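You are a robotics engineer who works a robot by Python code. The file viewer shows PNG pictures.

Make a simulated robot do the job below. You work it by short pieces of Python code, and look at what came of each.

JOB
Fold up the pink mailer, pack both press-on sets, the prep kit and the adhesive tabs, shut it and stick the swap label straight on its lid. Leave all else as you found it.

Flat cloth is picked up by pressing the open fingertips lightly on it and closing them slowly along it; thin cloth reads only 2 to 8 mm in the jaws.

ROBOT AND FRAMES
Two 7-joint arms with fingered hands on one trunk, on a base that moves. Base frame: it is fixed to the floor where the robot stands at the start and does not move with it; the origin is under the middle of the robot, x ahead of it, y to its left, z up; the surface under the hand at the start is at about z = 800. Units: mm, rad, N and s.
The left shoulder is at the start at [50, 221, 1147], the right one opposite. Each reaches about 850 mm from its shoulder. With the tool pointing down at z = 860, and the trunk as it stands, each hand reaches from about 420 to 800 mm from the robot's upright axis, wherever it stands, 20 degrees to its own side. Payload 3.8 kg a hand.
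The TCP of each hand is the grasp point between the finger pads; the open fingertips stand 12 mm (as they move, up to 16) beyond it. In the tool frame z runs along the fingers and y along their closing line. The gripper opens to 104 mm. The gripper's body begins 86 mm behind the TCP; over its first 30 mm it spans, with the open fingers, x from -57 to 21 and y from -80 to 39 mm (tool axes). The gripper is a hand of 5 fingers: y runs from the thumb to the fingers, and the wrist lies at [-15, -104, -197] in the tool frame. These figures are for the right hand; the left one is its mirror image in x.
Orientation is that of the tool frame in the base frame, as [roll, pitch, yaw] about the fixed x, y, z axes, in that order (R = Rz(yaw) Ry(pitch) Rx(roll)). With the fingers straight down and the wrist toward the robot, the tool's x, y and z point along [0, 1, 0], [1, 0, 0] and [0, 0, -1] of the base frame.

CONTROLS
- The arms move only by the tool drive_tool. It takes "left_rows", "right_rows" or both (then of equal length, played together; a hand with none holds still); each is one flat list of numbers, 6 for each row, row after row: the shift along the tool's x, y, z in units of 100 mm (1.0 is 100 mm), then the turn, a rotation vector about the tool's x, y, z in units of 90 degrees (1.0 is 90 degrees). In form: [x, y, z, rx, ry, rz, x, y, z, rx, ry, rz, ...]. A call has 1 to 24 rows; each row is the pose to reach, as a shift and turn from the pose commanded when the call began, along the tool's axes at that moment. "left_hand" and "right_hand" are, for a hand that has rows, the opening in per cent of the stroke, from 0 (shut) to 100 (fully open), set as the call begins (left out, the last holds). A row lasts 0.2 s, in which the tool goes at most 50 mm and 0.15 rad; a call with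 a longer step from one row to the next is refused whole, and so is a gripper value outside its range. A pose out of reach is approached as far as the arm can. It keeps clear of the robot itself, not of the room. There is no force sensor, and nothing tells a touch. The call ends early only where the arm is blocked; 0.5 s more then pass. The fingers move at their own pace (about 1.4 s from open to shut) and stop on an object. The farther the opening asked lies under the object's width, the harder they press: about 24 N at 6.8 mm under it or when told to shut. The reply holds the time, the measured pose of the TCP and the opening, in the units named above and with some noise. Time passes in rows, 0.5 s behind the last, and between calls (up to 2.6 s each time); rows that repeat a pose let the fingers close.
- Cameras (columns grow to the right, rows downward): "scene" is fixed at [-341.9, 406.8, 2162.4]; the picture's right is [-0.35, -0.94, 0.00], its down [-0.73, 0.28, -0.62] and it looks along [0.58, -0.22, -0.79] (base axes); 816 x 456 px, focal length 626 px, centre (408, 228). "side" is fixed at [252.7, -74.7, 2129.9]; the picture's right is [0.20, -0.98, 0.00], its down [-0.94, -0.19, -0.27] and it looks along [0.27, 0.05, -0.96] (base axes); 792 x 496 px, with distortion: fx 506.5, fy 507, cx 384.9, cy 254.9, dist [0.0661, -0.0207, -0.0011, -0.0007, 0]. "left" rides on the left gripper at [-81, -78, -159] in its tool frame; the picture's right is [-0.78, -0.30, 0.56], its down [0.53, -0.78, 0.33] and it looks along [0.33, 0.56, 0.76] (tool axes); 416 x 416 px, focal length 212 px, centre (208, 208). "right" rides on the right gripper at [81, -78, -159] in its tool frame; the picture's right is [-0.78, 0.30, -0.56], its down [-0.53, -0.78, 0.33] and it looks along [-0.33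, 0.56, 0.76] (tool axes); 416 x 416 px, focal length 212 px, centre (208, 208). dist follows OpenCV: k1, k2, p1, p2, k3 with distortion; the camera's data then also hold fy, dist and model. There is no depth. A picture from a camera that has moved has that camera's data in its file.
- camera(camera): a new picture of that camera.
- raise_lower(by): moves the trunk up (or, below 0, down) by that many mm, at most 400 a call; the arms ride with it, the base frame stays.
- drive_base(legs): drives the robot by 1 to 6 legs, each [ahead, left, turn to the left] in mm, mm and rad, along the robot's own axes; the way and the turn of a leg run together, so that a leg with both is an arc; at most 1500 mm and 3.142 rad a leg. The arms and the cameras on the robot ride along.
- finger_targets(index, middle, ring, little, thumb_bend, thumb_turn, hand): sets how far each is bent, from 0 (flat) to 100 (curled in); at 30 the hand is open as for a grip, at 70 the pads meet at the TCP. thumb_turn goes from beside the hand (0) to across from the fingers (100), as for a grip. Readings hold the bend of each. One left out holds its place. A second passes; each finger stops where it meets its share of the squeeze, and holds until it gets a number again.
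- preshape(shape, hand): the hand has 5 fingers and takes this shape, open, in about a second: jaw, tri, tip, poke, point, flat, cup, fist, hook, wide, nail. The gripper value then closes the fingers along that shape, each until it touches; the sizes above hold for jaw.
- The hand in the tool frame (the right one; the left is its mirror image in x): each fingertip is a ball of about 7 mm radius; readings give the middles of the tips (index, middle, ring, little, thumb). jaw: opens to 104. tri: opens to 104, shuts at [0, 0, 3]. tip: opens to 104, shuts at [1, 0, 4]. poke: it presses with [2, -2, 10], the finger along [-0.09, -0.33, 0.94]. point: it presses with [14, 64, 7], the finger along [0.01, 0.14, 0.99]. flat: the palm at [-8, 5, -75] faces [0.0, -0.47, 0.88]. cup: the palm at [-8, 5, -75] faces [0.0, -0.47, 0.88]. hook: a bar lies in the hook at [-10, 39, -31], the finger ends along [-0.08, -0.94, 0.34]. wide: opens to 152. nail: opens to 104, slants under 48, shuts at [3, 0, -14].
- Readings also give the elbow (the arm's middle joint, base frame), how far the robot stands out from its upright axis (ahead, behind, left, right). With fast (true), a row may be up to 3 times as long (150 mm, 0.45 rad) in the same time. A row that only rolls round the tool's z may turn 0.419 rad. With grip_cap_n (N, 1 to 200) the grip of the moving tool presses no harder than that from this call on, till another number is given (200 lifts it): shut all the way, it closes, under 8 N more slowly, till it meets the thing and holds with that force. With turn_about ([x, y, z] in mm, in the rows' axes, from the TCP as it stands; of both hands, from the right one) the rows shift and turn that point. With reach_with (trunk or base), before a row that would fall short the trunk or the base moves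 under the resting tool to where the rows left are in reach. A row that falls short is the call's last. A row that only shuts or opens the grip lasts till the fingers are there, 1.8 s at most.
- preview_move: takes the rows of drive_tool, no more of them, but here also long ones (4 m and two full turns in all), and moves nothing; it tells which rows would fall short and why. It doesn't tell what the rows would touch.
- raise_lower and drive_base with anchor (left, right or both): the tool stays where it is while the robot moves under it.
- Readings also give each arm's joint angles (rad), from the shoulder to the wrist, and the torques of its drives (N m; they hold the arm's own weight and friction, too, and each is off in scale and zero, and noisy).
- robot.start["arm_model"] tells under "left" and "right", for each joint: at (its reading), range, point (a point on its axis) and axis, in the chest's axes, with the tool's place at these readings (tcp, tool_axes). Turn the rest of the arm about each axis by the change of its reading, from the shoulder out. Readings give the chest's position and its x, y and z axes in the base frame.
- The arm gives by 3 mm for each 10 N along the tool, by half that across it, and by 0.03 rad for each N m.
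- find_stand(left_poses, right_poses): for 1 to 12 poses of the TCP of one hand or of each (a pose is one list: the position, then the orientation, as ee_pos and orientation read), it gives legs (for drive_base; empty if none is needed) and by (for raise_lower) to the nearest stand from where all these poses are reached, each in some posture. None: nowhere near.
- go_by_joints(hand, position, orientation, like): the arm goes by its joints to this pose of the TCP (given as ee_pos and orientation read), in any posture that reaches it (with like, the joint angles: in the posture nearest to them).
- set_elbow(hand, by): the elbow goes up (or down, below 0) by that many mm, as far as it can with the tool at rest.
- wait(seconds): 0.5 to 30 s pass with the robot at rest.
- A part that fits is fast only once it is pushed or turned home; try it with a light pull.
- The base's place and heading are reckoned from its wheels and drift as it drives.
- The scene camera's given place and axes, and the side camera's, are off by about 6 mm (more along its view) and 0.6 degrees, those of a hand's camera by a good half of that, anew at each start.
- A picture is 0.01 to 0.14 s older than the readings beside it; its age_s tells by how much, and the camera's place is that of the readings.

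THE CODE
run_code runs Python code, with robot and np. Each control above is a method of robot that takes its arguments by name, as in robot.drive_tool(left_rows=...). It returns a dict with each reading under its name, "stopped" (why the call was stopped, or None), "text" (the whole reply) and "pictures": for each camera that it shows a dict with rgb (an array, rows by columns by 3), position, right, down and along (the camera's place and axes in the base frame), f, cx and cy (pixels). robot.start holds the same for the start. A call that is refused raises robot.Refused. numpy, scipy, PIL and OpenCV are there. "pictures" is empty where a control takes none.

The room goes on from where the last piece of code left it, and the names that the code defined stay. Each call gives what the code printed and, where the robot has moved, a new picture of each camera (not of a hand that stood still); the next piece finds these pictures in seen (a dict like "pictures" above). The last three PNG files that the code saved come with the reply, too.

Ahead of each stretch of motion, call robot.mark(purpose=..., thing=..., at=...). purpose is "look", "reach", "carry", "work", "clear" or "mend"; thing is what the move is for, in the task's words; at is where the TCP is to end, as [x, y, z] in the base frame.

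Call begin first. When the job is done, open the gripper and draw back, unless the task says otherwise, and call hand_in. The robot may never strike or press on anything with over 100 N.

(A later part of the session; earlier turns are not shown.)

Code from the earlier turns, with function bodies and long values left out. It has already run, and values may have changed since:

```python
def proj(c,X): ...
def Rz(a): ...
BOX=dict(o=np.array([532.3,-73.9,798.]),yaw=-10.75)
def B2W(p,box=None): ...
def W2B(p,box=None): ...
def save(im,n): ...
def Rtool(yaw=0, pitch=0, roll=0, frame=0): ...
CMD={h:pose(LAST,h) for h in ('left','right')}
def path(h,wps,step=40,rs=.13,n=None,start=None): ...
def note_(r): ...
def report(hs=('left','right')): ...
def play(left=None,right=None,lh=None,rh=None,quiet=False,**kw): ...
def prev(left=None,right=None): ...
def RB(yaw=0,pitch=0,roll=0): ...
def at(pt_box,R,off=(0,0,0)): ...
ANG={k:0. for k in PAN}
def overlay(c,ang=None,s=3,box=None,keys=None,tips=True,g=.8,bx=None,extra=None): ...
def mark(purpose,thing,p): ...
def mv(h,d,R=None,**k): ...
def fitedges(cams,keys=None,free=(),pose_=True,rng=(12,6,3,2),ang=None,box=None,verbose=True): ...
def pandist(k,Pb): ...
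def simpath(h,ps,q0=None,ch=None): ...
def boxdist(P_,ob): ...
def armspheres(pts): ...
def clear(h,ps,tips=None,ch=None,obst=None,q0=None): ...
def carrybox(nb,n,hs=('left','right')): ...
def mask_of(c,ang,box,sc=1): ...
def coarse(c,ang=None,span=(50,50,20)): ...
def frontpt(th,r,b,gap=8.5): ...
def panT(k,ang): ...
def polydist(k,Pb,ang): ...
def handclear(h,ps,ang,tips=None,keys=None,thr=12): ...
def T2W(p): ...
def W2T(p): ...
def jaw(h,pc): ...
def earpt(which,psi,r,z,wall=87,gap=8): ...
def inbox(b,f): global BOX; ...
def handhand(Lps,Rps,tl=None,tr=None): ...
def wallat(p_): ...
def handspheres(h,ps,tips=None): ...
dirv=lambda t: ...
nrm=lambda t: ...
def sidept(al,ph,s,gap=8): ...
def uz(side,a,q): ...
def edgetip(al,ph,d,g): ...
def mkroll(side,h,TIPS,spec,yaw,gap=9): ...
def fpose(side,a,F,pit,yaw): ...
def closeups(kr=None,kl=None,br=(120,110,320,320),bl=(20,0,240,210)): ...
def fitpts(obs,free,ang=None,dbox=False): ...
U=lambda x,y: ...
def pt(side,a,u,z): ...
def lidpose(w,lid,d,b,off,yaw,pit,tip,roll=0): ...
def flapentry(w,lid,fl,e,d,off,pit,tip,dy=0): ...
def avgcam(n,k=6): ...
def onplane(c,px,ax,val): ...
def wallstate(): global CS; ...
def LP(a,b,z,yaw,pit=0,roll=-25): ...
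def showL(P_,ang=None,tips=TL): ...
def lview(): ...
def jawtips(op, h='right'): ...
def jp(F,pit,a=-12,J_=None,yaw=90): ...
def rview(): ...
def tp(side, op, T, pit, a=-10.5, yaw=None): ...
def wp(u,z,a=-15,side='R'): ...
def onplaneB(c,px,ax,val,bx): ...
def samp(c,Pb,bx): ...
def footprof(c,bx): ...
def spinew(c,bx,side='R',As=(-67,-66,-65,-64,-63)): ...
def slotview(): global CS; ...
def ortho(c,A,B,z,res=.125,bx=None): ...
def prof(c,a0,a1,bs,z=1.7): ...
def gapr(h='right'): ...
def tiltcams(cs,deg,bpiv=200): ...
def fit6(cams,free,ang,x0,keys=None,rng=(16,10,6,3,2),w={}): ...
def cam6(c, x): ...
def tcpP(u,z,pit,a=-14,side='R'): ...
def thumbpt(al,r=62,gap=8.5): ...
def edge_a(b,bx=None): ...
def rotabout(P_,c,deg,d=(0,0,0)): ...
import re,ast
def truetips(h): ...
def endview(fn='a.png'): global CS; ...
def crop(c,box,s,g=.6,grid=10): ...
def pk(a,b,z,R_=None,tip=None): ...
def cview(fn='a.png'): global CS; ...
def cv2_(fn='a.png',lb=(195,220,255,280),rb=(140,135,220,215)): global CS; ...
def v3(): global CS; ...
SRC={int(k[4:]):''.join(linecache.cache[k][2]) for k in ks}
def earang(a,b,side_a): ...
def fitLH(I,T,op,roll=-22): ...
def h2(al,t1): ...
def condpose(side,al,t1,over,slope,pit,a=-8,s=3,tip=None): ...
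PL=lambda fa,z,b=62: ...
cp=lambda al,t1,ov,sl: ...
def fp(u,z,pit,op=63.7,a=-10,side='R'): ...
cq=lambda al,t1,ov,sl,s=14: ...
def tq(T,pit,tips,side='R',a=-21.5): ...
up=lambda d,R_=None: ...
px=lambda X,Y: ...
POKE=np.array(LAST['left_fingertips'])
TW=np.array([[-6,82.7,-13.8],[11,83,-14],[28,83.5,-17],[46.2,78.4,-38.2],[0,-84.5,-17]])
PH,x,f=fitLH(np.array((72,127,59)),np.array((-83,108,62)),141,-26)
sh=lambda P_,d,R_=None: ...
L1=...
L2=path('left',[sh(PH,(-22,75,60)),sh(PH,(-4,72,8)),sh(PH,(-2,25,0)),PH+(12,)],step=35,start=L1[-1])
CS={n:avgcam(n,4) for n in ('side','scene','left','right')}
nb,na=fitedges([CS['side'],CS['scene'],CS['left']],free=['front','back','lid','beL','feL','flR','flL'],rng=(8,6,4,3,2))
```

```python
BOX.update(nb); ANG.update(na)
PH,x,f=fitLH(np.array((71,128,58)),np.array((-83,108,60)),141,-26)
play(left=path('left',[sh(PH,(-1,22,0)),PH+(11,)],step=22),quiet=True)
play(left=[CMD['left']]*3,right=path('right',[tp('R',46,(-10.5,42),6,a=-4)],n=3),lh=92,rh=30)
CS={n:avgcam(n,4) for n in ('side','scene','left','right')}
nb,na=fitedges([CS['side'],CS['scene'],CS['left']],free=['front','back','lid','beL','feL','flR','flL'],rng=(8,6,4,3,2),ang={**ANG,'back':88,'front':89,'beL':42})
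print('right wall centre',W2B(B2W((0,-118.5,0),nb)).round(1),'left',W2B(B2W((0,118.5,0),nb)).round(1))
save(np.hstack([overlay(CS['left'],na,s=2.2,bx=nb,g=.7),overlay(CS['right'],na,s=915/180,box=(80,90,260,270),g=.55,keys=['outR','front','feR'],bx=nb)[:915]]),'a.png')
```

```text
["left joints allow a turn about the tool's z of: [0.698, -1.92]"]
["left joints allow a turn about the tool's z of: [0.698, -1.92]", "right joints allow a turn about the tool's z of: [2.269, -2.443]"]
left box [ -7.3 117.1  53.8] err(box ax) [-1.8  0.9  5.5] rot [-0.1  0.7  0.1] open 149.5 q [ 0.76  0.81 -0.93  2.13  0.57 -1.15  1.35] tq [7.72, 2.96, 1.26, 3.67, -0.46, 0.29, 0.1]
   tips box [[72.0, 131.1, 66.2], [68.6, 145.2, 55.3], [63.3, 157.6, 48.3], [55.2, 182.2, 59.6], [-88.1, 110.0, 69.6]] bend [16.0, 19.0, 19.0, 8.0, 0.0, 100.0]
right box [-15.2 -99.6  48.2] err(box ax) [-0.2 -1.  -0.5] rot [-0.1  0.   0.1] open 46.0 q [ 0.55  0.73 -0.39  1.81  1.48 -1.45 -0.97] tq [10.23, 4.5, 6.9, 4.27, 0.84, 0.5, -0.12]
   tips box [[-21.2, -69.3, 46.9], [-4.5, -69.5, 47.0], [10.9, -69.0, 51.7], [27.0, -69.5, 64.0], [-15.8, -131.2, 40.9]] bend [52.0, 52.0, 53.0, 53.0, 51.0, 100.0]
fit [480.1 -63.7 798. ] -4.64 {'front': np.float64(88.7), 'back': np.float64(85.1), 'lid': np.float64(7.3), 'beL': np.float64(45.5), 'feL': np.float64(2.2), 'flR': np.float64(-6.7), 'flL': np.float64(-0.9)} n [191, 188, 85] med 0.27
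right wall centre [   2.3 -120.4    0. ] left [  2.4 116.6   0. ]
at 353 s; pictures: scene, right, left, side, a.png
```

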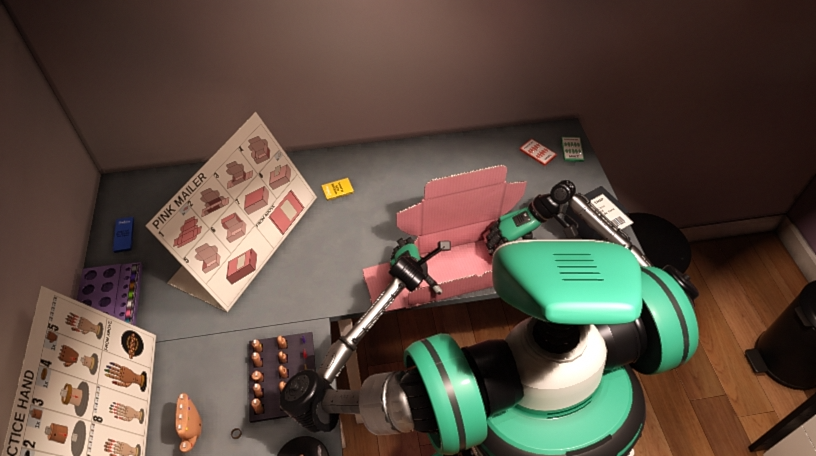

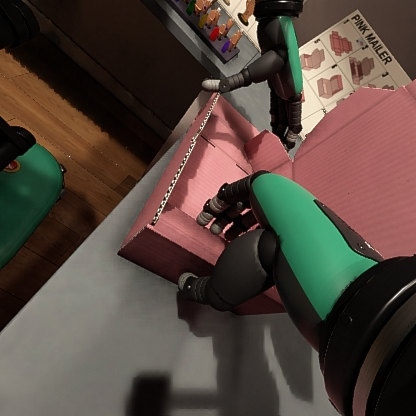

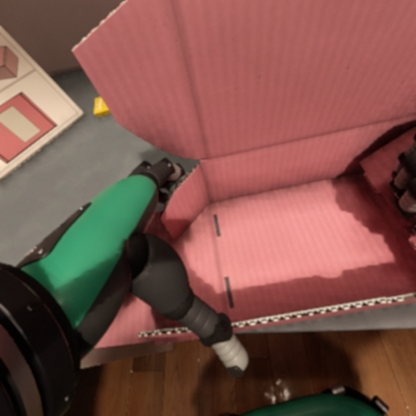

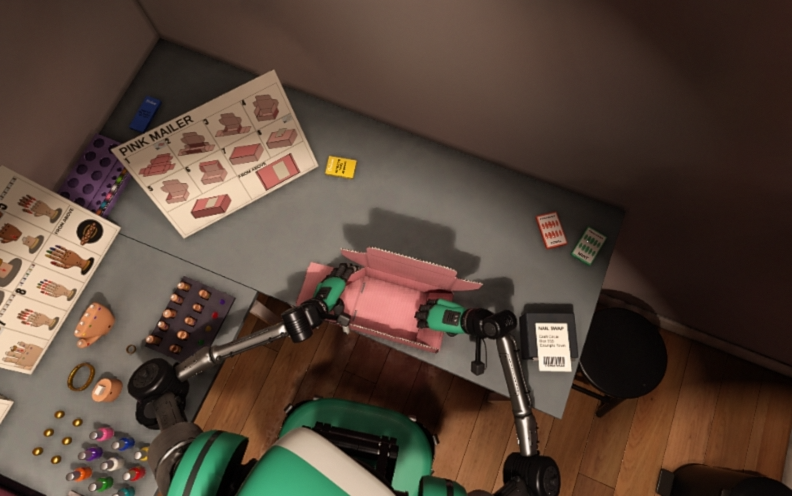

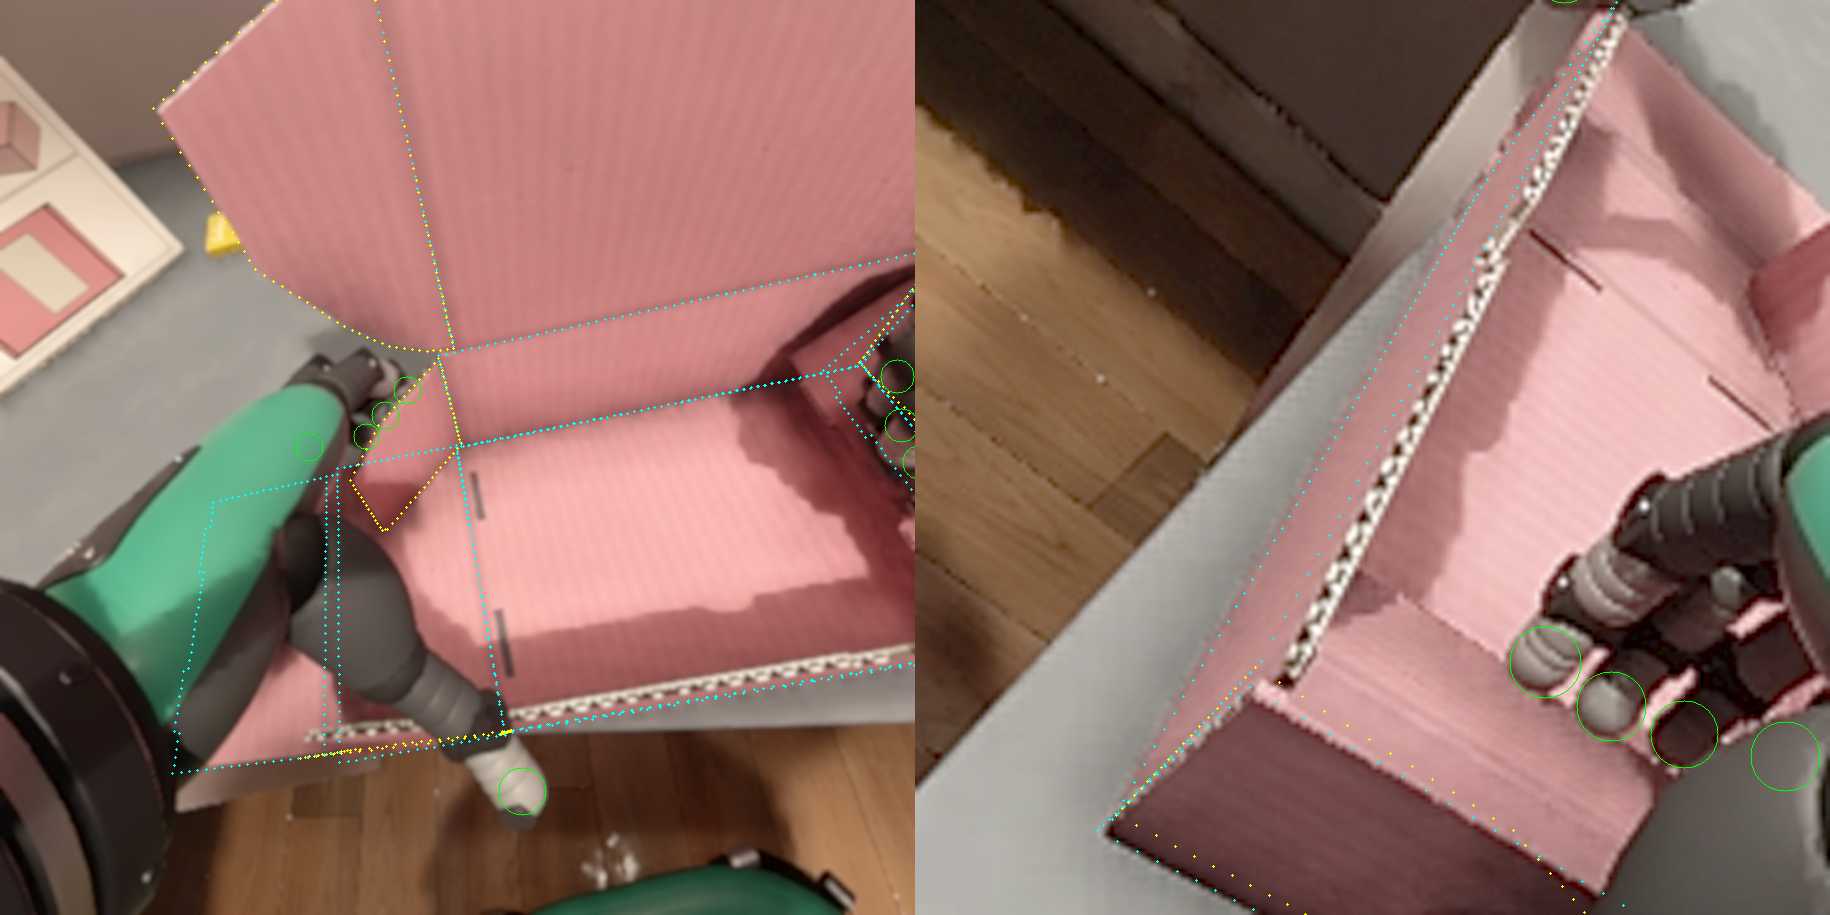

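```python
BOX.update(nb); ANG.update(na)
play(left=mv('left',(-1,0,6.5),n=2),quiet=True)
note_(robot.finger_targets(index=27,middle=27,ring=24,hand='left')); report()
CS={n:avgcam(n,4) for n in ('side','scene','left','right')}
nb,na=fitedges([CS['side'],CS['scene'],CS['left']],free=['front','back','lid','beL','feL','flR','flL'],rng=(8,6,4,3,2),ang={**ANG,'back':88,'front':90,'beL':58})
print('right wall centre',W2B(B2W((0,-118.5,0),nb)).round(1),'left',W2B(B2W((0,118.5,0),nb)).round(1))
save(np.hstack([overlay(CS['left'],na,s=2.2,bx=nb,g=.7),overlay(CS['right'],na,s=915/180,box=(80,90,260,270),g=.55,keys=['outR','front','feR'],bx=nb)[:915]]),'a.png')
```

```text
["left joints allow a turn about the tool's z of: [0.698, -1.92]"]
left box [ -9.1 118.7  57.7] err(box ax) [-0.3  0.6  2.9] rot [0.1 0.2 0.3] open 142.9 q [ 0.76  0.81 -0.93  2.14  0.56 -1.16  1.36] tq [10.35, 2.38, 2.97, 4.75, -0.39, 0.64, 0.15]
   tips box [[69.0, 130.8, 67.2], [57.4, 139.9, 50.1], [52.6, 156.8, 46.0], [50.9, 182.7, 62.5], [-89.3, 110.0, 70.6]] bend [18.0, 24.0, 24.0, 11.0, 0.0, 100.0]
right box [-15.6 -98.3  47.5] err(box ax) [ 1.7 -1.7 -1.2] rot [-0.1  0.   0.1] open 45.0 q [ 0.55  0.73 -0.38  1.81  1.48 -1.45 -0.97] tq [9.74, 3.51, 6.9, 4.61, 1.13, 0.78, -0.11]
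   tips box [[-21.6, -68.0, 46.2], [-4.9, -68.2, 46.3], [10.5, -67.7, 51.0], [26.6, -68.2, 63.3], [-15.0, -128.6, 40.7]] bend [52.0, 52.0, 53.0, 53.0, 52.0, 100.0]
fit [479.8 -64.2 798. ] -5.0 {'front': np.float64(90.8), 'back': np.float64(87.3), 'lid': np.float64(7.8), 'beL': np.float64(50.7), 'feL': np.float64(0.8), 'flR': np.float64(-6.9), 'flL': np.float64(-0.2)} n [196, 189, 89] med 0.27
right wall centre [  -1. -119.    0.] left [  0.5 118.    0. ]
at 355 s; pictures: scene, left, side, a.png
```

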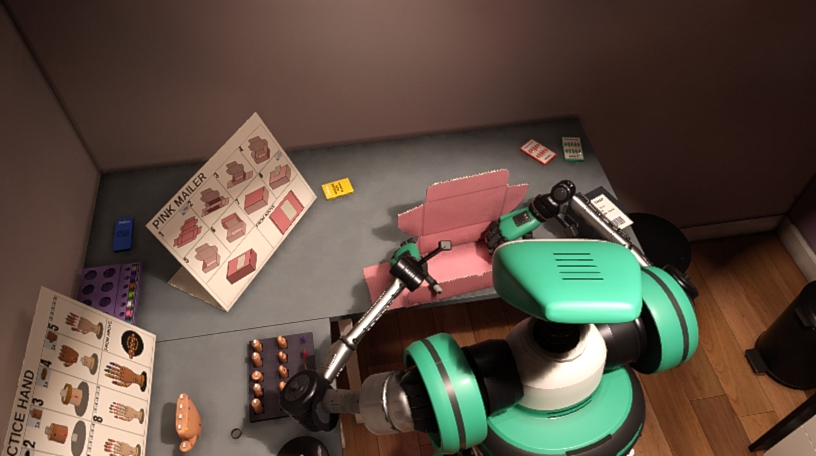

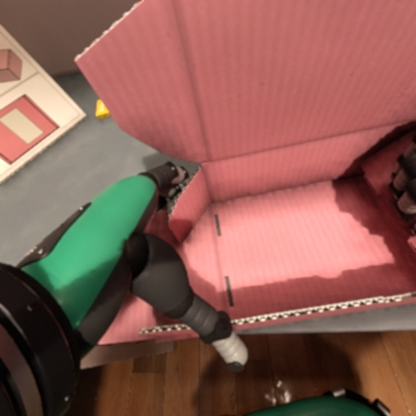

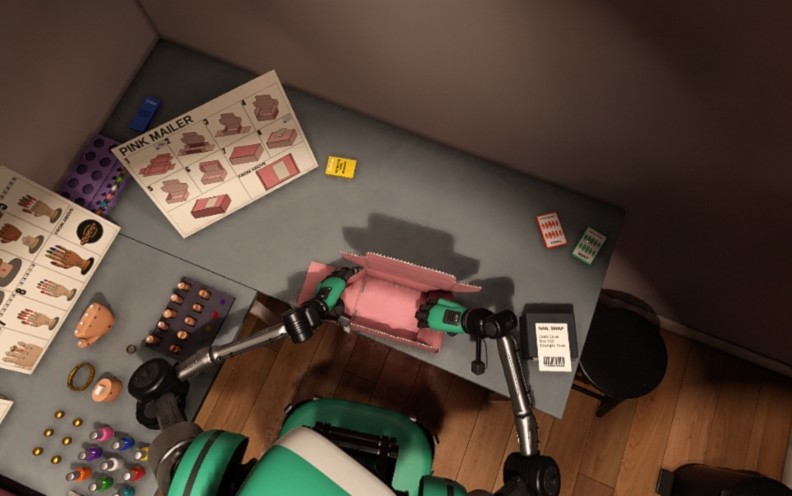

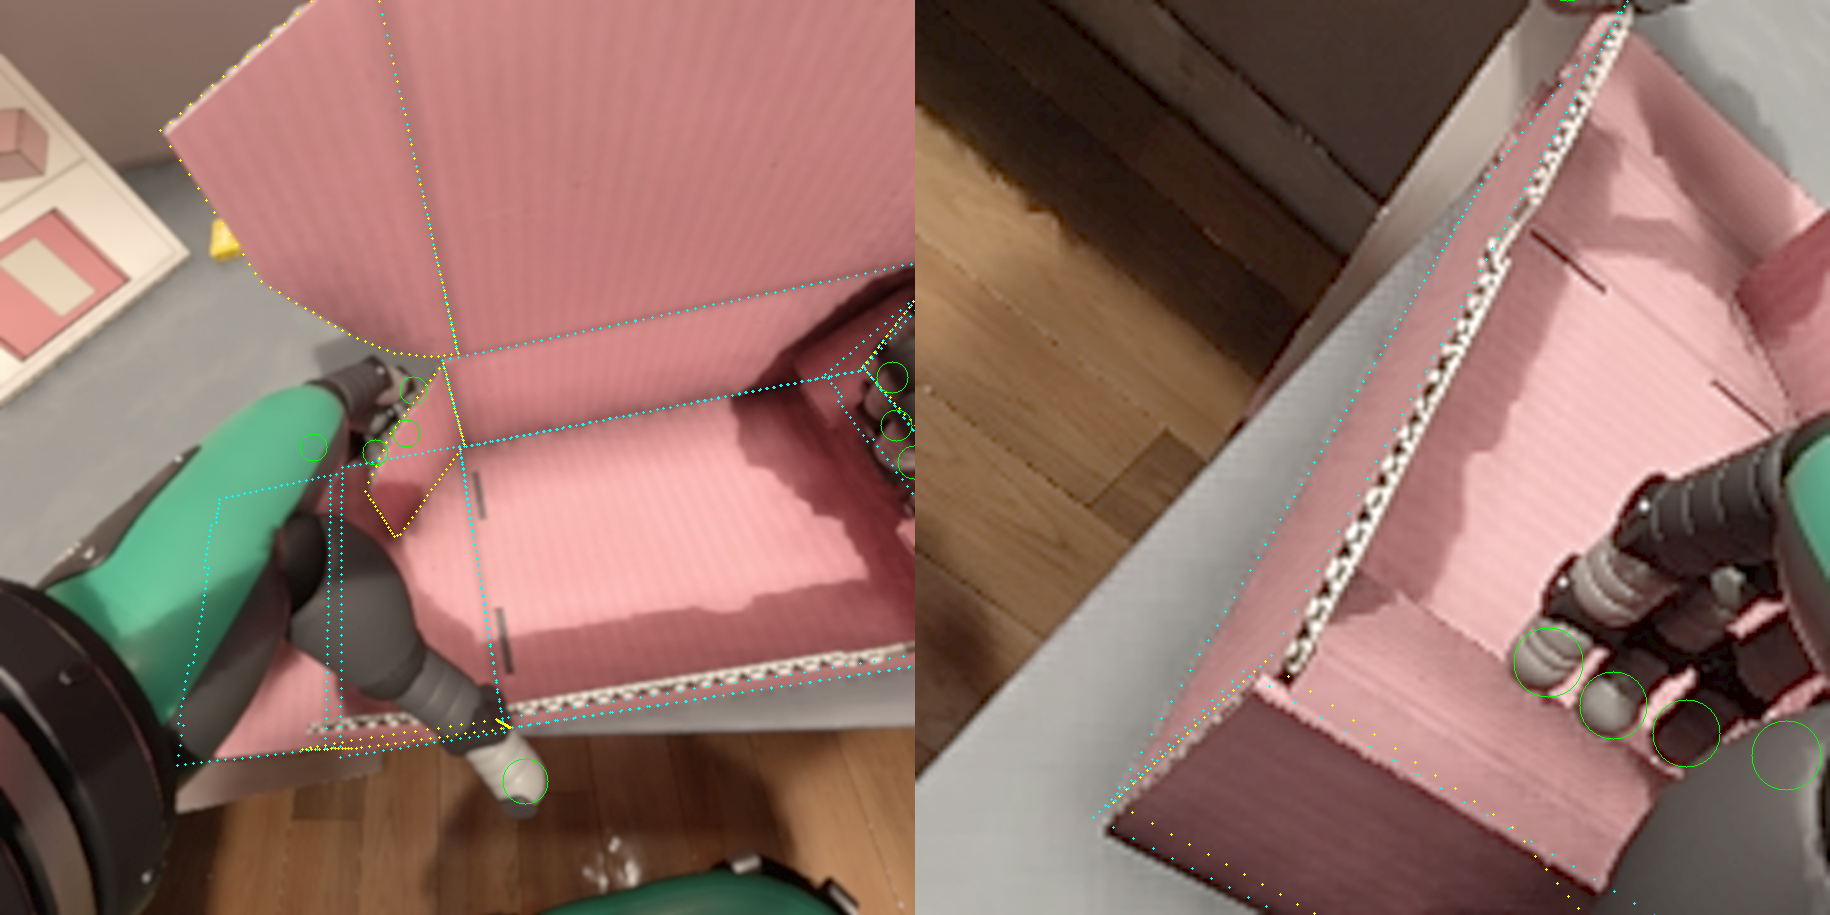

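```python
BOX.update(o=(BOX['o']+nb['o'])/2,yaw=-4.8); ANG.update(na)
note_(robot.finger_targets(index=17,middle=22,ring=21,hand='left'))
mark('work','pink mailer (roll the right inner wall into its slots)',wp(6.5,25,-12))
play(left=mv('left',(-2,0,2),n=1),right=path('right',[tp('R',29,(-10.5,38),1,a=-2)],n=3),rh=19)
CS={n:avgcam(n,4) for n in ('side','scene','left','right')}
nb,na=fitedges([CS['side'],CS['scene'],CS['left']],free=['front','back','lid','beL','feL'],rng=(6,4,3,2))
print('right wall centre',W2B(B2W((0,-118.5,0),nb)).round(1))
save(np.hstack([overlay(CS['left'],na,s=2.2,bx=nb,g=.7),crop(CS['right'],(120,160,220,260),9.15)[:915]]),'a.png')
```

```text
["left joints allow a turn about the tool's z of: [0.873, -1.92]", "right joints allow a turn about the tool's z of: [2.269, -2.443]"]
left box [-11.1 118.9  58.1] err(box ax) [-0.1  0.6  1.3] rot [0.1 0.1 0.2] open 146.4 q [ 0.78  0.82 -0.94  2.15  0.56 -1.16  1.37] tq [9.74, 3.15, 4.36, 5.86, -0.18, 0.96, 0.23]
   tips box [[69.0, 131.9, 68.9], [58.3, 140.1, 50.7], [55.4, 159.2, 47.7], [48.9, 182.9, 62.9], [-90.6, 112.0, 71.8]] bend [15.0, 22.0, 21.0, 11.0, 0.0, 100.0]
right box [ -12.6 -108.1   39.7] err(box ax) [ 0.4 -1.5 -2.2] rot [-0.   0.1  0.1] open 28.9 q [ 0.59  0.74 -0.43  1.79  1.42 -1.48 -0.94] tq [10.19, 3.59, 6.9, 4.77, 1.24, 0.78, -0.09]
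   tips box [[-19.5, -93.5, 38.1], [-1.7, -88.5, 36.9], [14.1, -90.4, 39.5], [29.2, -88.2, 52.0], [-13.2, -126.3, 38.4]] bend [66.0, 62.0, 62.0, 62.0, 59.0, 100.0]
fit [480.3 -63.4 798. ] -4.66 {'front': np.float64(89.7), 'back': np.float64(89.6), 'lid': np.float64(9.7), 'beL': np.float64(57.6), 'feL': np.float64(1.0)} n [178, 189, 84] med 0.31
right wall centre [   0.6 -117.9    0. ]
at 358 s; pictures: scene, right, side, a.png
```

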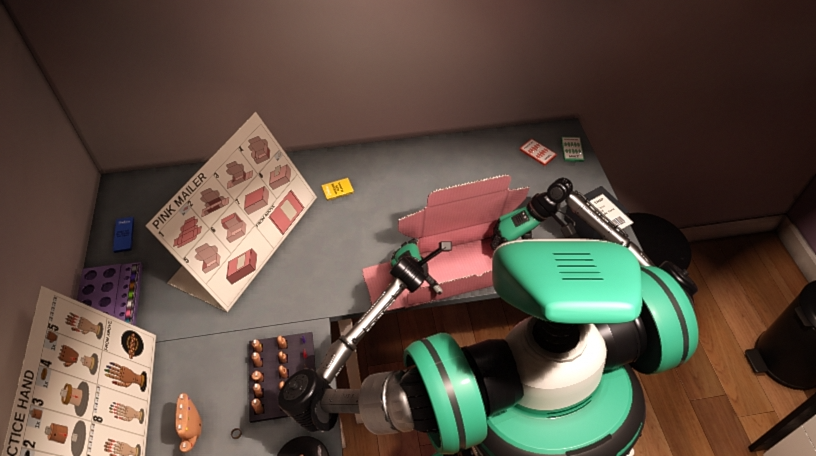

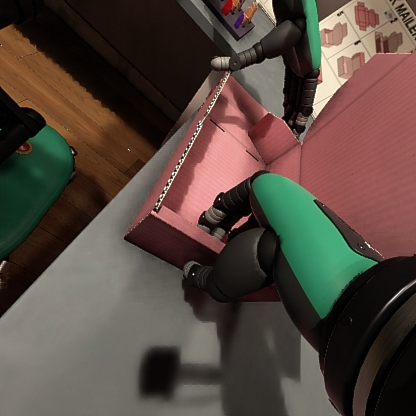

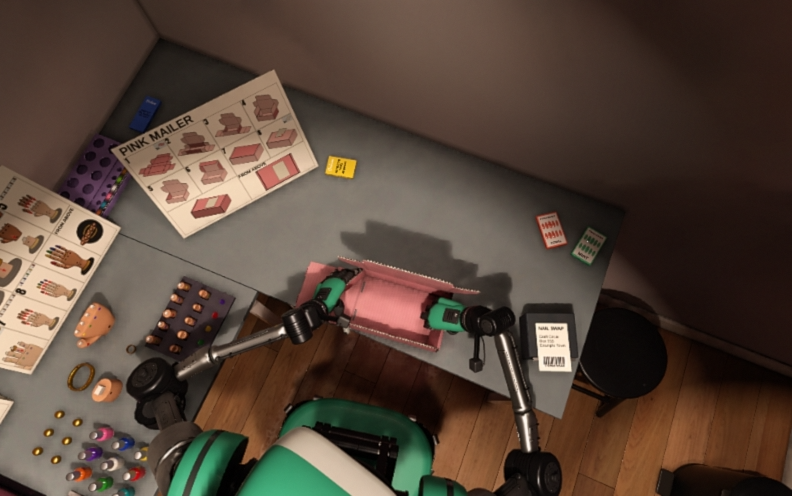

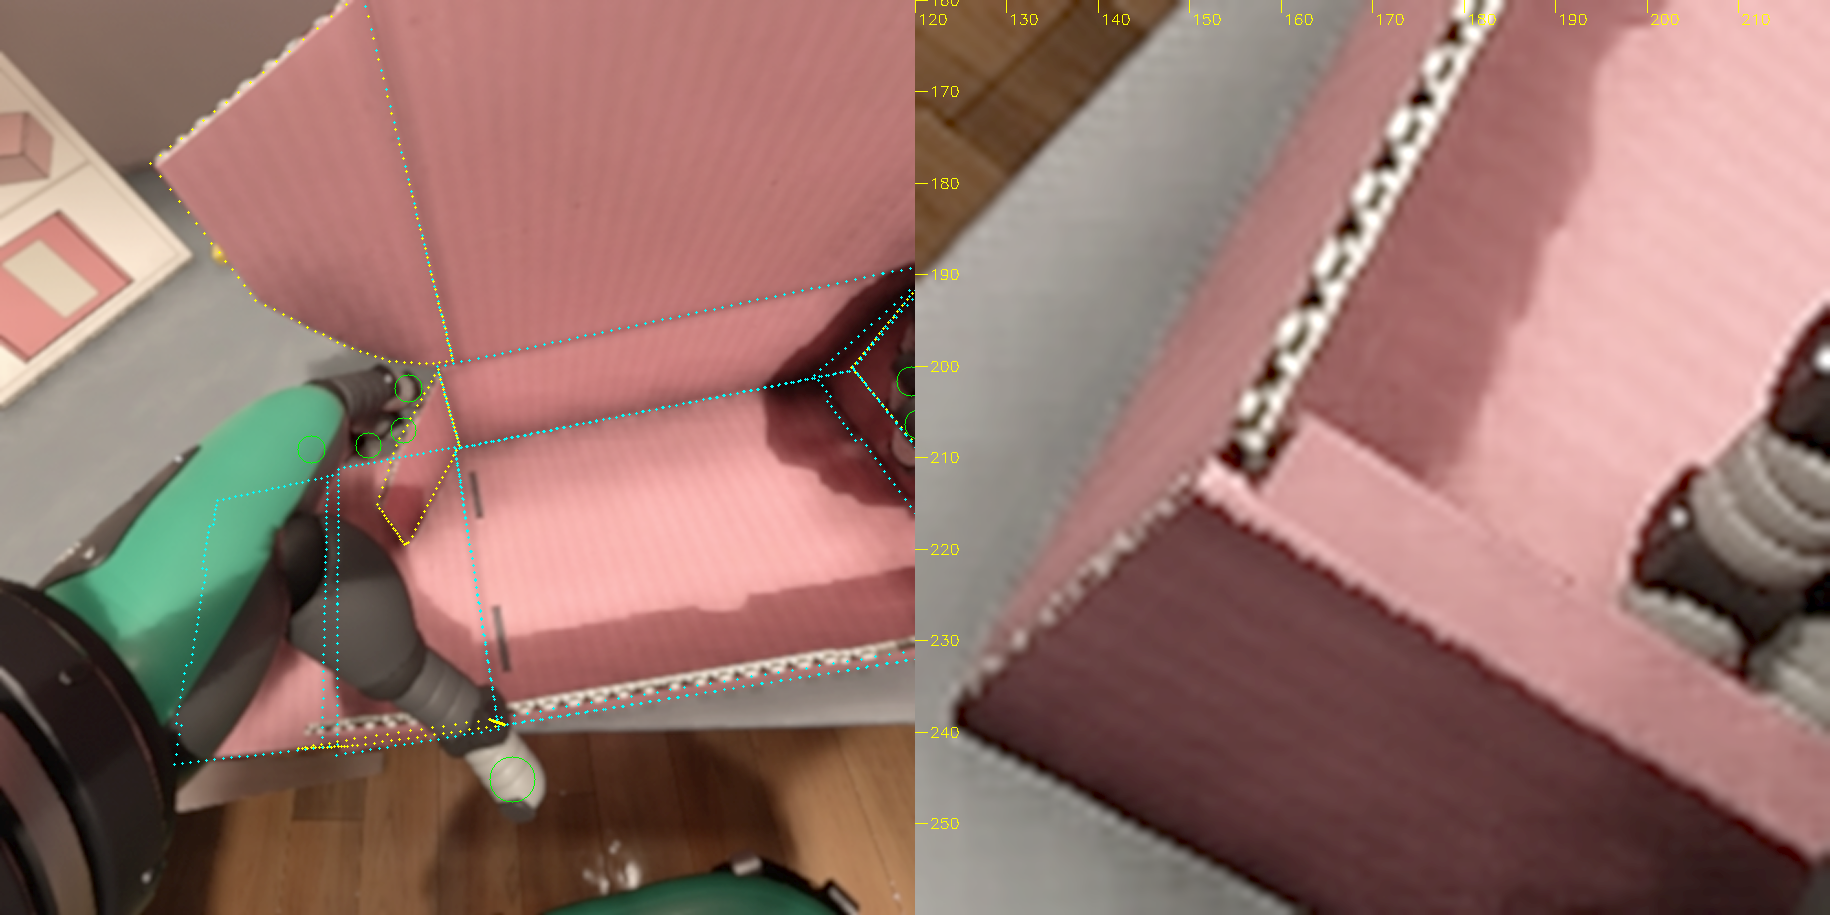

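```python
BOX.update(o=(BOX['o']+nb['o'])/2,yaw=-4.7); ANG.update(na)
c=CS['right']
def spv(c,side='R',a=-71.5,al=90):
    h1=np.array([0,.85])+73.5*dirv(al)
    o=proj(c,B2W(uz(side,a,h1+.85*nrm(al))))
    print('outer top',np.round(o,1))
    for t1 in (55,65,75,85,95,105):
        A=h1+.85*nrm(al+t1); B=A+6.8*dirv(al+t1)
        print(t1,np.round(proj(c,B2W(uz(side,a,A)))-o,1),np.round(proj(c,B2W(uz(side,a,B)))-o,1))
spv(c)
c=avgcam('right',10)
save(crop(c,(140,195,180,225),32,grid=5),'a.png')
I=c['rgb'].astype(float); print(I[214:218,166:170].mean((0,1)),I[190:195,200:205].mean((0,1)))
```

```text
outer top [152.7 214.5]
55 [ 0.6 -0.8] [ 6.4 -9.3]
65 [ 0.7 -1. ] [ 6.3 -9.7]
75 [ 0.9 -1.2] [ 6.  -9.7]
85 [ 1.  -1.3] [ 5.6 -9.5]
95 [ 1.1 -1.5] [ 5. -9.]
105 [ 1.1 -1.7] [ 4.3 -8.3]
[201.1875 123.3125 122.125 ] [237.44 159.6  156.24]
at 358 s; pictures: a.png
```

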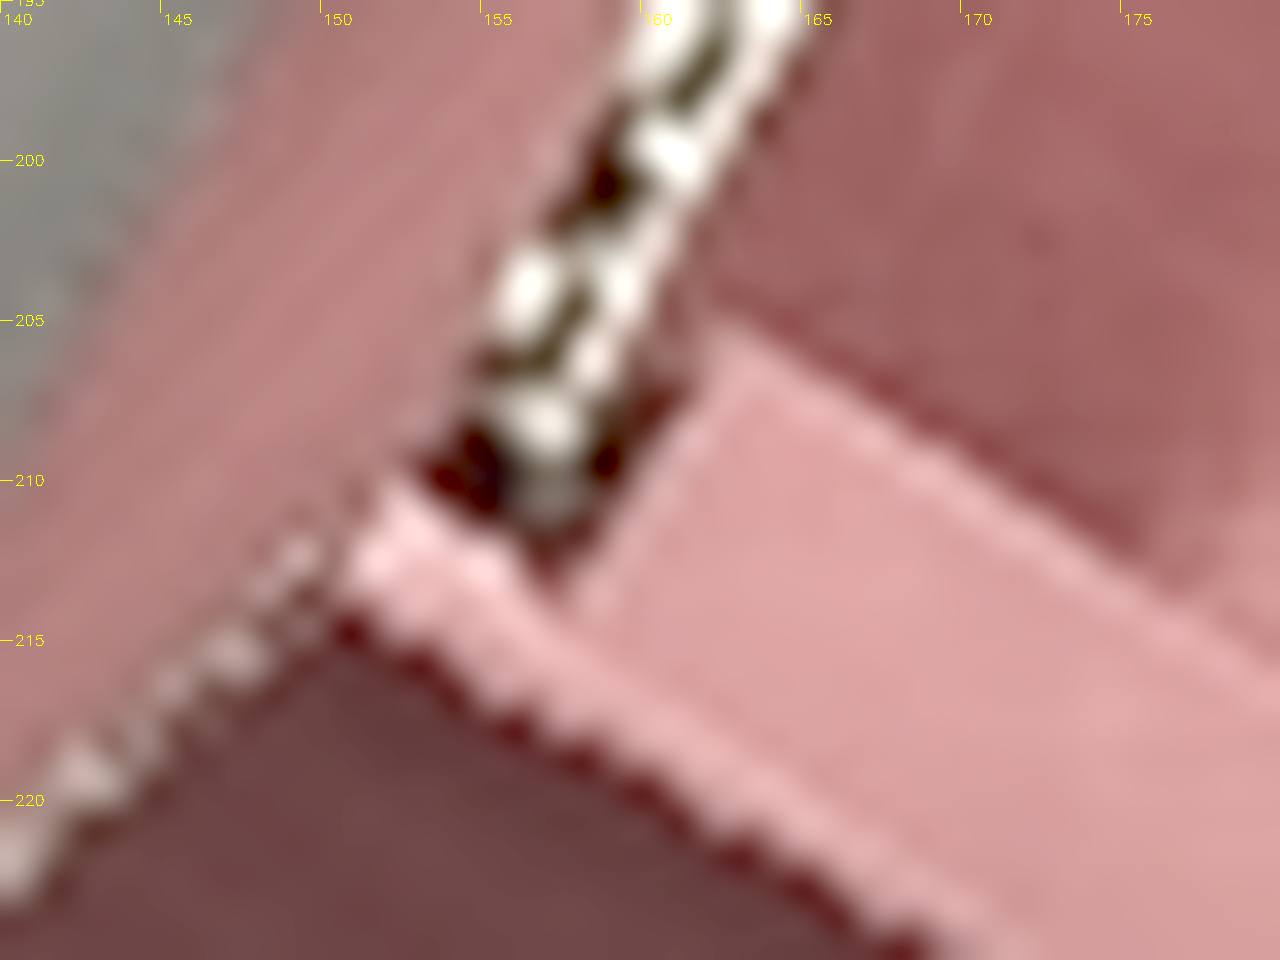

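```python
bx0=dict(o=np.array([476.6,-62.3,798]),yaw=-4.3); bx0=dict(o=B2W((-0.3,2.2,0),bx0),yaw=-4.7)
p=B2W((-58,-107.9,83.2),bx0); R=Rtool(-33,45,0,-4.3)
cl=dict(position=p+R@np.array([-81,-78,-159.]),right=R@np.array([-.78,-.30,.56]),down=R@np.array([.53,-.78,.33]),along=R@np.array([.33,.56,.76]),f=212,cx=208,cy=208,rgb=None)
for k in ('right','down','along'): cl[k]=cl[k]/np.linalg.norm(cl[k])
pj=lambda X: np.round(proj(cl,B2W(X,bx0)),1)
h1=np.array([0,.85])+73.5*dirv(88)
print('outer top front',pj(uz('R',-74,h1+.85*nrm(88))),'front wall corner',pj((-78,-115.5,74)),'front top at b=-95',pj((-78,-95,74)))
for t1 in (55,65,75,90,105):
    A=h1+.85*nrm(88+t1); B=A+6.8*dirv(88+t1)
    print(t1,pj(uz('R',-70,A)),pj(uz('R',-70,B)),pj(uz('R',-50,B)))
```

```text
outer top front [234.6 246.4] front wall corner [231.  252.5] front top at b=-95 [212.5 269.5]
55 [232.  245.3] [224.6 245.9] [217.5 242.6]
65 [231.9 245.3] [224.6 247.3] [217.5 243.9]
75 [231.7 245.4] [224.9 248.6] [217.7 245.1]
90 [231.5 245.5] [225.6 250.5] [218.4 246.8]
105 [231.4 245.7] [226.8 252.1] [219.5 248.3]
at 358 s; pictures: none, as the robot has not moved
```

```python
play(right=path('right',[wp(9,32,-12),wp(6.5,25,-12)],n=4),rh=11.5); gapr()
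ims=[crop(avgcam('right',4),(120,160,220,260),6)]
play(right=path('right',[wp(4.3,23.5,-12)],n=2),rh=8.6); gapr()
ims.append(crop(avgcam('right',4),(120,160,220,260),6))
play(right=path('right',[wp(3.3,22,-12)],n=2),rh=6.4); gapr()
ims.append(crop(avgcam('right',4),(120,160,220,260),6))
save(np.hstack(ims),'a.png')
save(crop(avgcam('left',6),(316,90,416,250),6,g=.45),'b.png')
```

```text
["right joints allow a turn about the tool's z of: [2.793, -2.443]"]
right box [  -9.8 -112.6   25.2] err(box ax) [ 2.2 -0.6  0.2] rot [0.1 0.3 0. ] open 16.4 q [ 0.58  0.74 -0.44  1.77  1.4  -1.47 -0.97] tq [9.3, 3.77, 6.27, 3.91, 0.64, 0.54, -0.12]
   tips box [[-15.0, -103.9, 23.3], [1.5, -100.5, 22.3], [17.2, -103.0, 25.6], [32.3, -102.3, 36.9], [-9.6, -125.0, 23.8]] bend [70.0, 67.0, 69.0, 69.0, 63.0, 100.0]
gaps [ 6.7 10.1  7.6] open 16.4
["right joints allow a turn about the tool's z of: [2.793, -2.443]"]
right box [ -11.  -115.3   24.7] err(box ax) [ 1.  -1.1  1.2] rot [0.  0.2 0. ] open 12.6 q [ 0.58  0.74 -0.44  1.77  1.4  -1.47 -0.98] tq [9.93, 4.17, 6.79, 4.2, 0.62, 0.4, -0.04]
   tips box [[-16.5, -104.3, 21.2], [0.2, -102.2, 20.0], [16.6, -104.9, 23.9], [31.0, -106.5, 35.8], [-11.2, -133.3, 20.7]] bend [67.0, 65.0, 68.0, 70.0, 65.0, 100.0]
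gaps [14.6 16.7 14. ] open 12.6
["right joints allow a turn about the tool's z of: [2.793, -2.443]"]
right box [ -10.9 -116.3   23.2] err(box ax) [ 1.1 -1.1  1.2] rot [0.  0.2 0. ] open 9.9 q [ 0.58  0.74 -0.44  1.76  1.4  -1.47 -0.98] tq [10.77, 4.15, 6.97, 4.39, 0.72, 0.57, -0.04]
   tips box [[-16.8, -108.0, 20.6], [-0.7, -106.2, 20.1], [15.9, -108.5, 23.3], [31.2, -107.5, 34.3], [-11.7, -128.7, 21.4]] bend [70.0, 69.0, 70.0, 70.0, 65.0, 100.0]
gaps [6.3 8.1 5.8] open 9.9
at 363 s; pictures: scene, right, side, a.png, b.png
```

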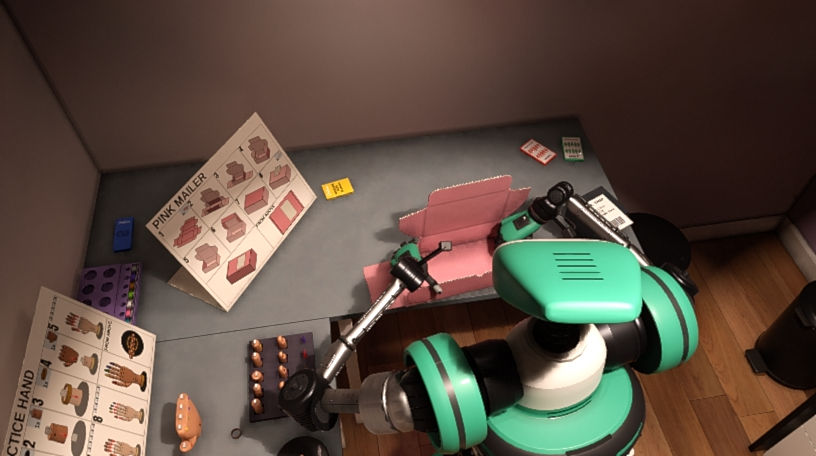

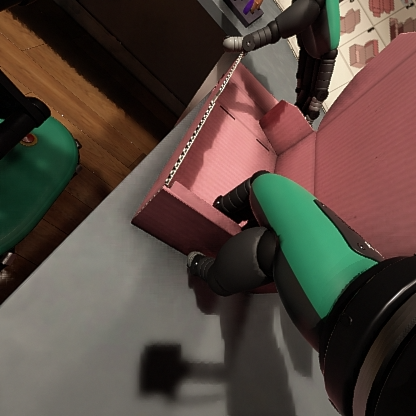

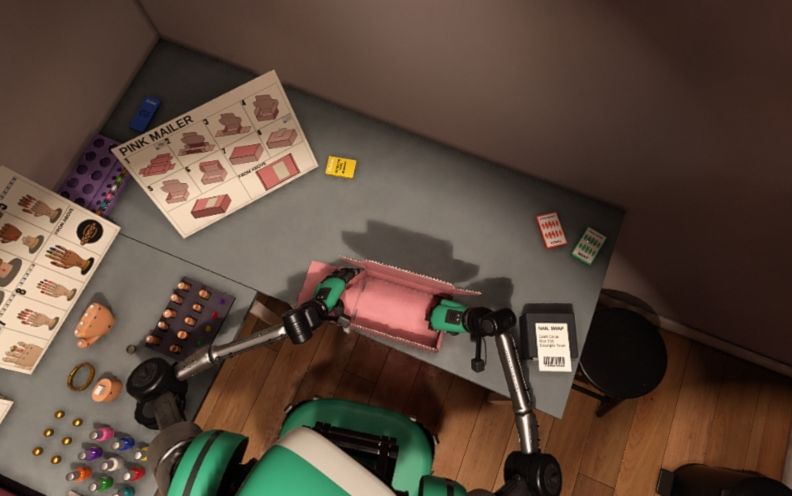

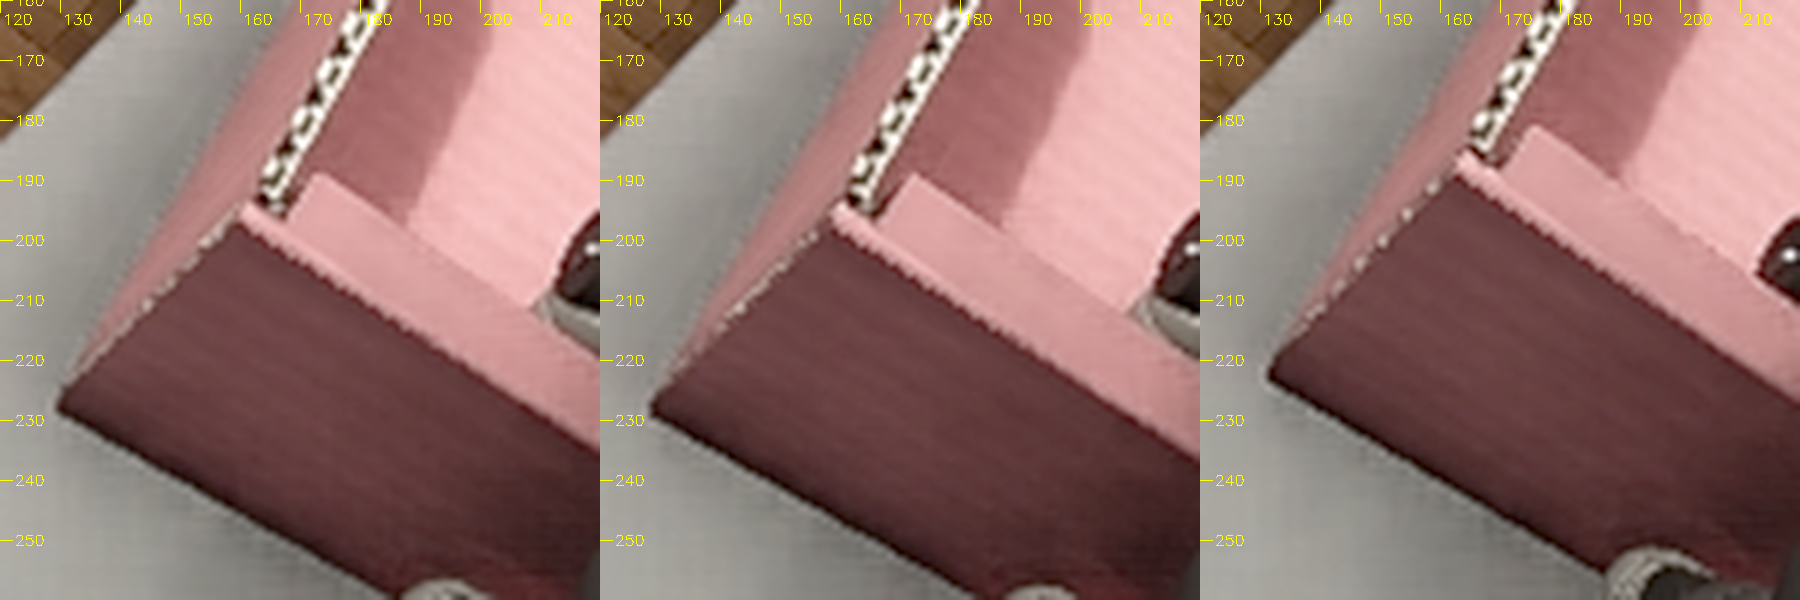

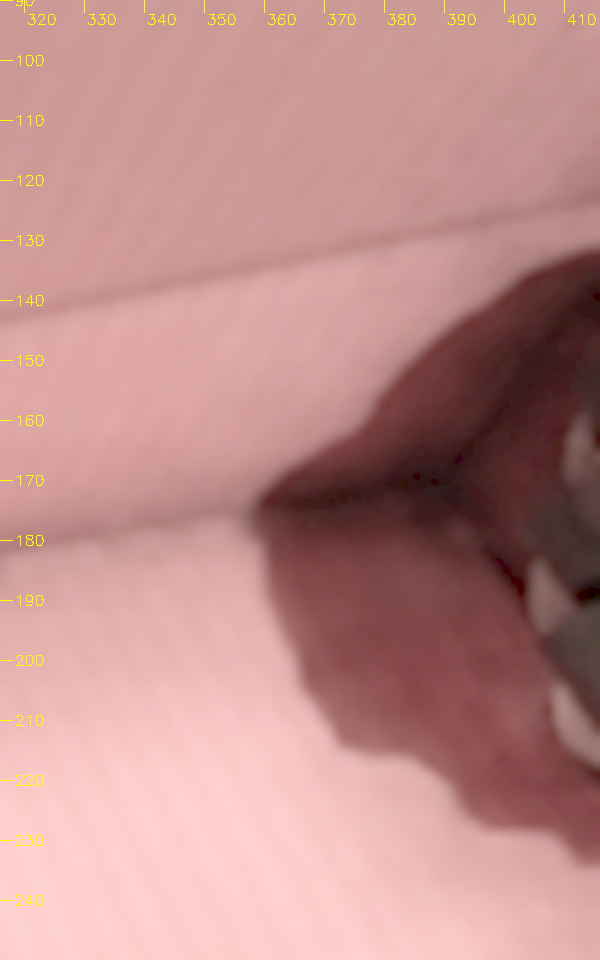

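```python
play(right=path('right',[wp(2.5,20.5,-12)],n=2),rh=4.3,quiet=True); gapr()
play(right=path('right',[wp(2.3,16.5,-12)],n=3),rh=2.2); gapr()
ims=[crop(avgcam('right',4),(120,150,220,250),6)]; im2=[crop(avgcam('left',6),(346,130,416,230),6,g=.4)]
play(right=path('right',[wp(3,20,-12)],n=2),rh=6.5,quiet=True); gapr()
play(right=path('right',[wp(8,22,-12)],n=3),rh=15); gapr()
ims.append(crop(avgcam('right',4),(120,150,220,250),6)); im2.append(crop(avgcam('left',6),(346,130,416,230),6,g=.4))
save(np.hstack(ims+im2),'a.png')
```

```text
["right joints allow a turn about the tool's z of: [2.793, -2.443]"]
gaps [5.5 5.9 4.8] open 9.6
["right joints allow a turn about the tool's z of: [2.793, -2.443]"]
right box [ -10.9 -116.    20.9] err(box ax) [1.1 0.2 4.4] rot [ 0.1 -0.   0.2] open 7.4 q [ 0.57  0.74 -0.44  1.76  1.4  -1.46 -0.99] tq [6.13, 5.49, 4.41, 2.3, -0.26, 0.14, -0.13]
   tips box [[-15.7, -108.8, 17.9], [-0.2, -107.7, 18.1], [16.5, -106.7, 20.7], [30.7, -109.1, 33.2], [-10.1, -127.8, 19.3]] bend [70.0, 70.0, 70.0, 71.0, 66.0, 100.0]
gaps [4.6 5.7 6.6] open 7.4
["right joints allow a turn about the tool's z of: [2.793, -2.443]"]
gaps [10.5  9.2 10.2] open 10.6
["right joints allow a turn about the tool's z of: [2.793, -2.443]"]
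right box [ -12.6 -111.    21.6] err(box ax) [-0.6 -0.5 -0.4] rot [-0.   0.2  0.1] open 23.0 q [ 0.58  0.74 -0.45  1.77  1.39 -1.46 -0.97] tq [10.52, 2.44, 7.0, 5.38, 1.64, 1.05, -0.03]
   tips box [[-18.6, -94.0, 19.1], [-2.0, -94.0, 18.4], [15.6, -94.9, 21.1], [29.6, -93.8, 33.9], [-14.4, -125.0, 19.7]] bend [64.0, 64.0, 63.0, 64.0, 62.0, 100.0]
gaps [16.7 16.6 15.7] open 23.0
at 370 s; pictures: scene, right, side
```

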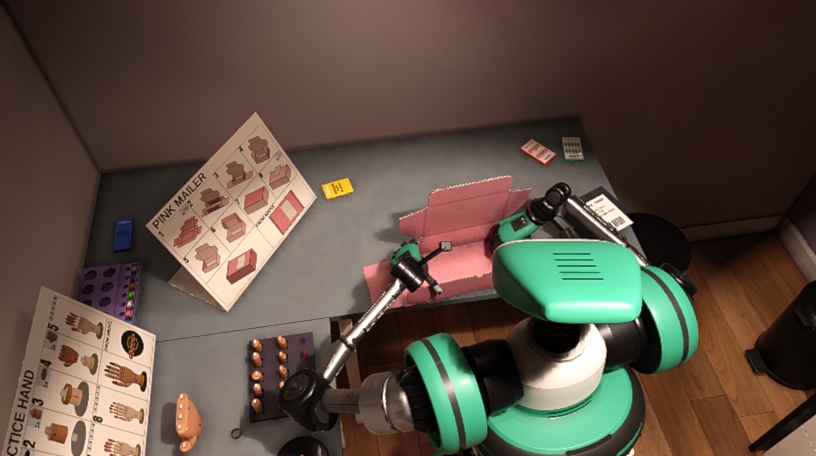

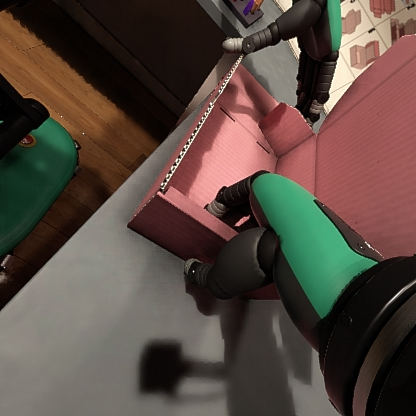

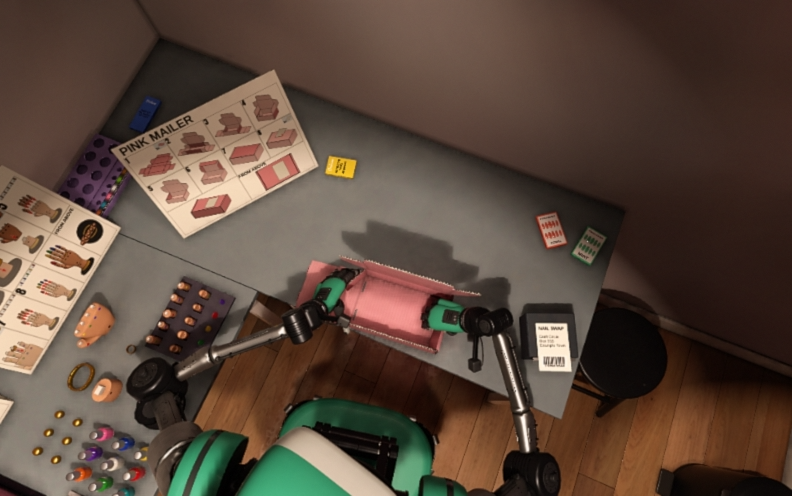

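```python
CS={n:avgcam(n,12) for n in ('side','left','right')}
c=CS['left']
ex=[B2W(uz('R',a_,(u_,2))) for a_,u_ in ((69,7.5),(0,7.5))]; ex2=[B2W(uz('R',a_,(u_,2))) for a_,u_ in ((69,20),(0,20))]; ex3=[B2W(uz('R',69,(7.5,2))),B2W(uz('R',71,(7.5,74)))]
print([proj(c,x).round(1) for x in ex+ex2+ex3])
save(np.hstack([im2[0],im2[1],crop(c,(346,130,416,230),6,g=.35)]),'d.png')
save(np.hstack([crop(CS['side'],(410,280,470,360),10,g=.5),crop(CS['right'],(140,160,240,240),10,g=.5)]),'e.png')
```

```text
[array([386.9, 172.9]), array([423.8, 220.5]), array([376.7, 174.9]), array([411.8, 222.6]), array([386.9, 172.9]), array([426.8, 123.2])]
at 370 s; pictures: d.png, e.png
```

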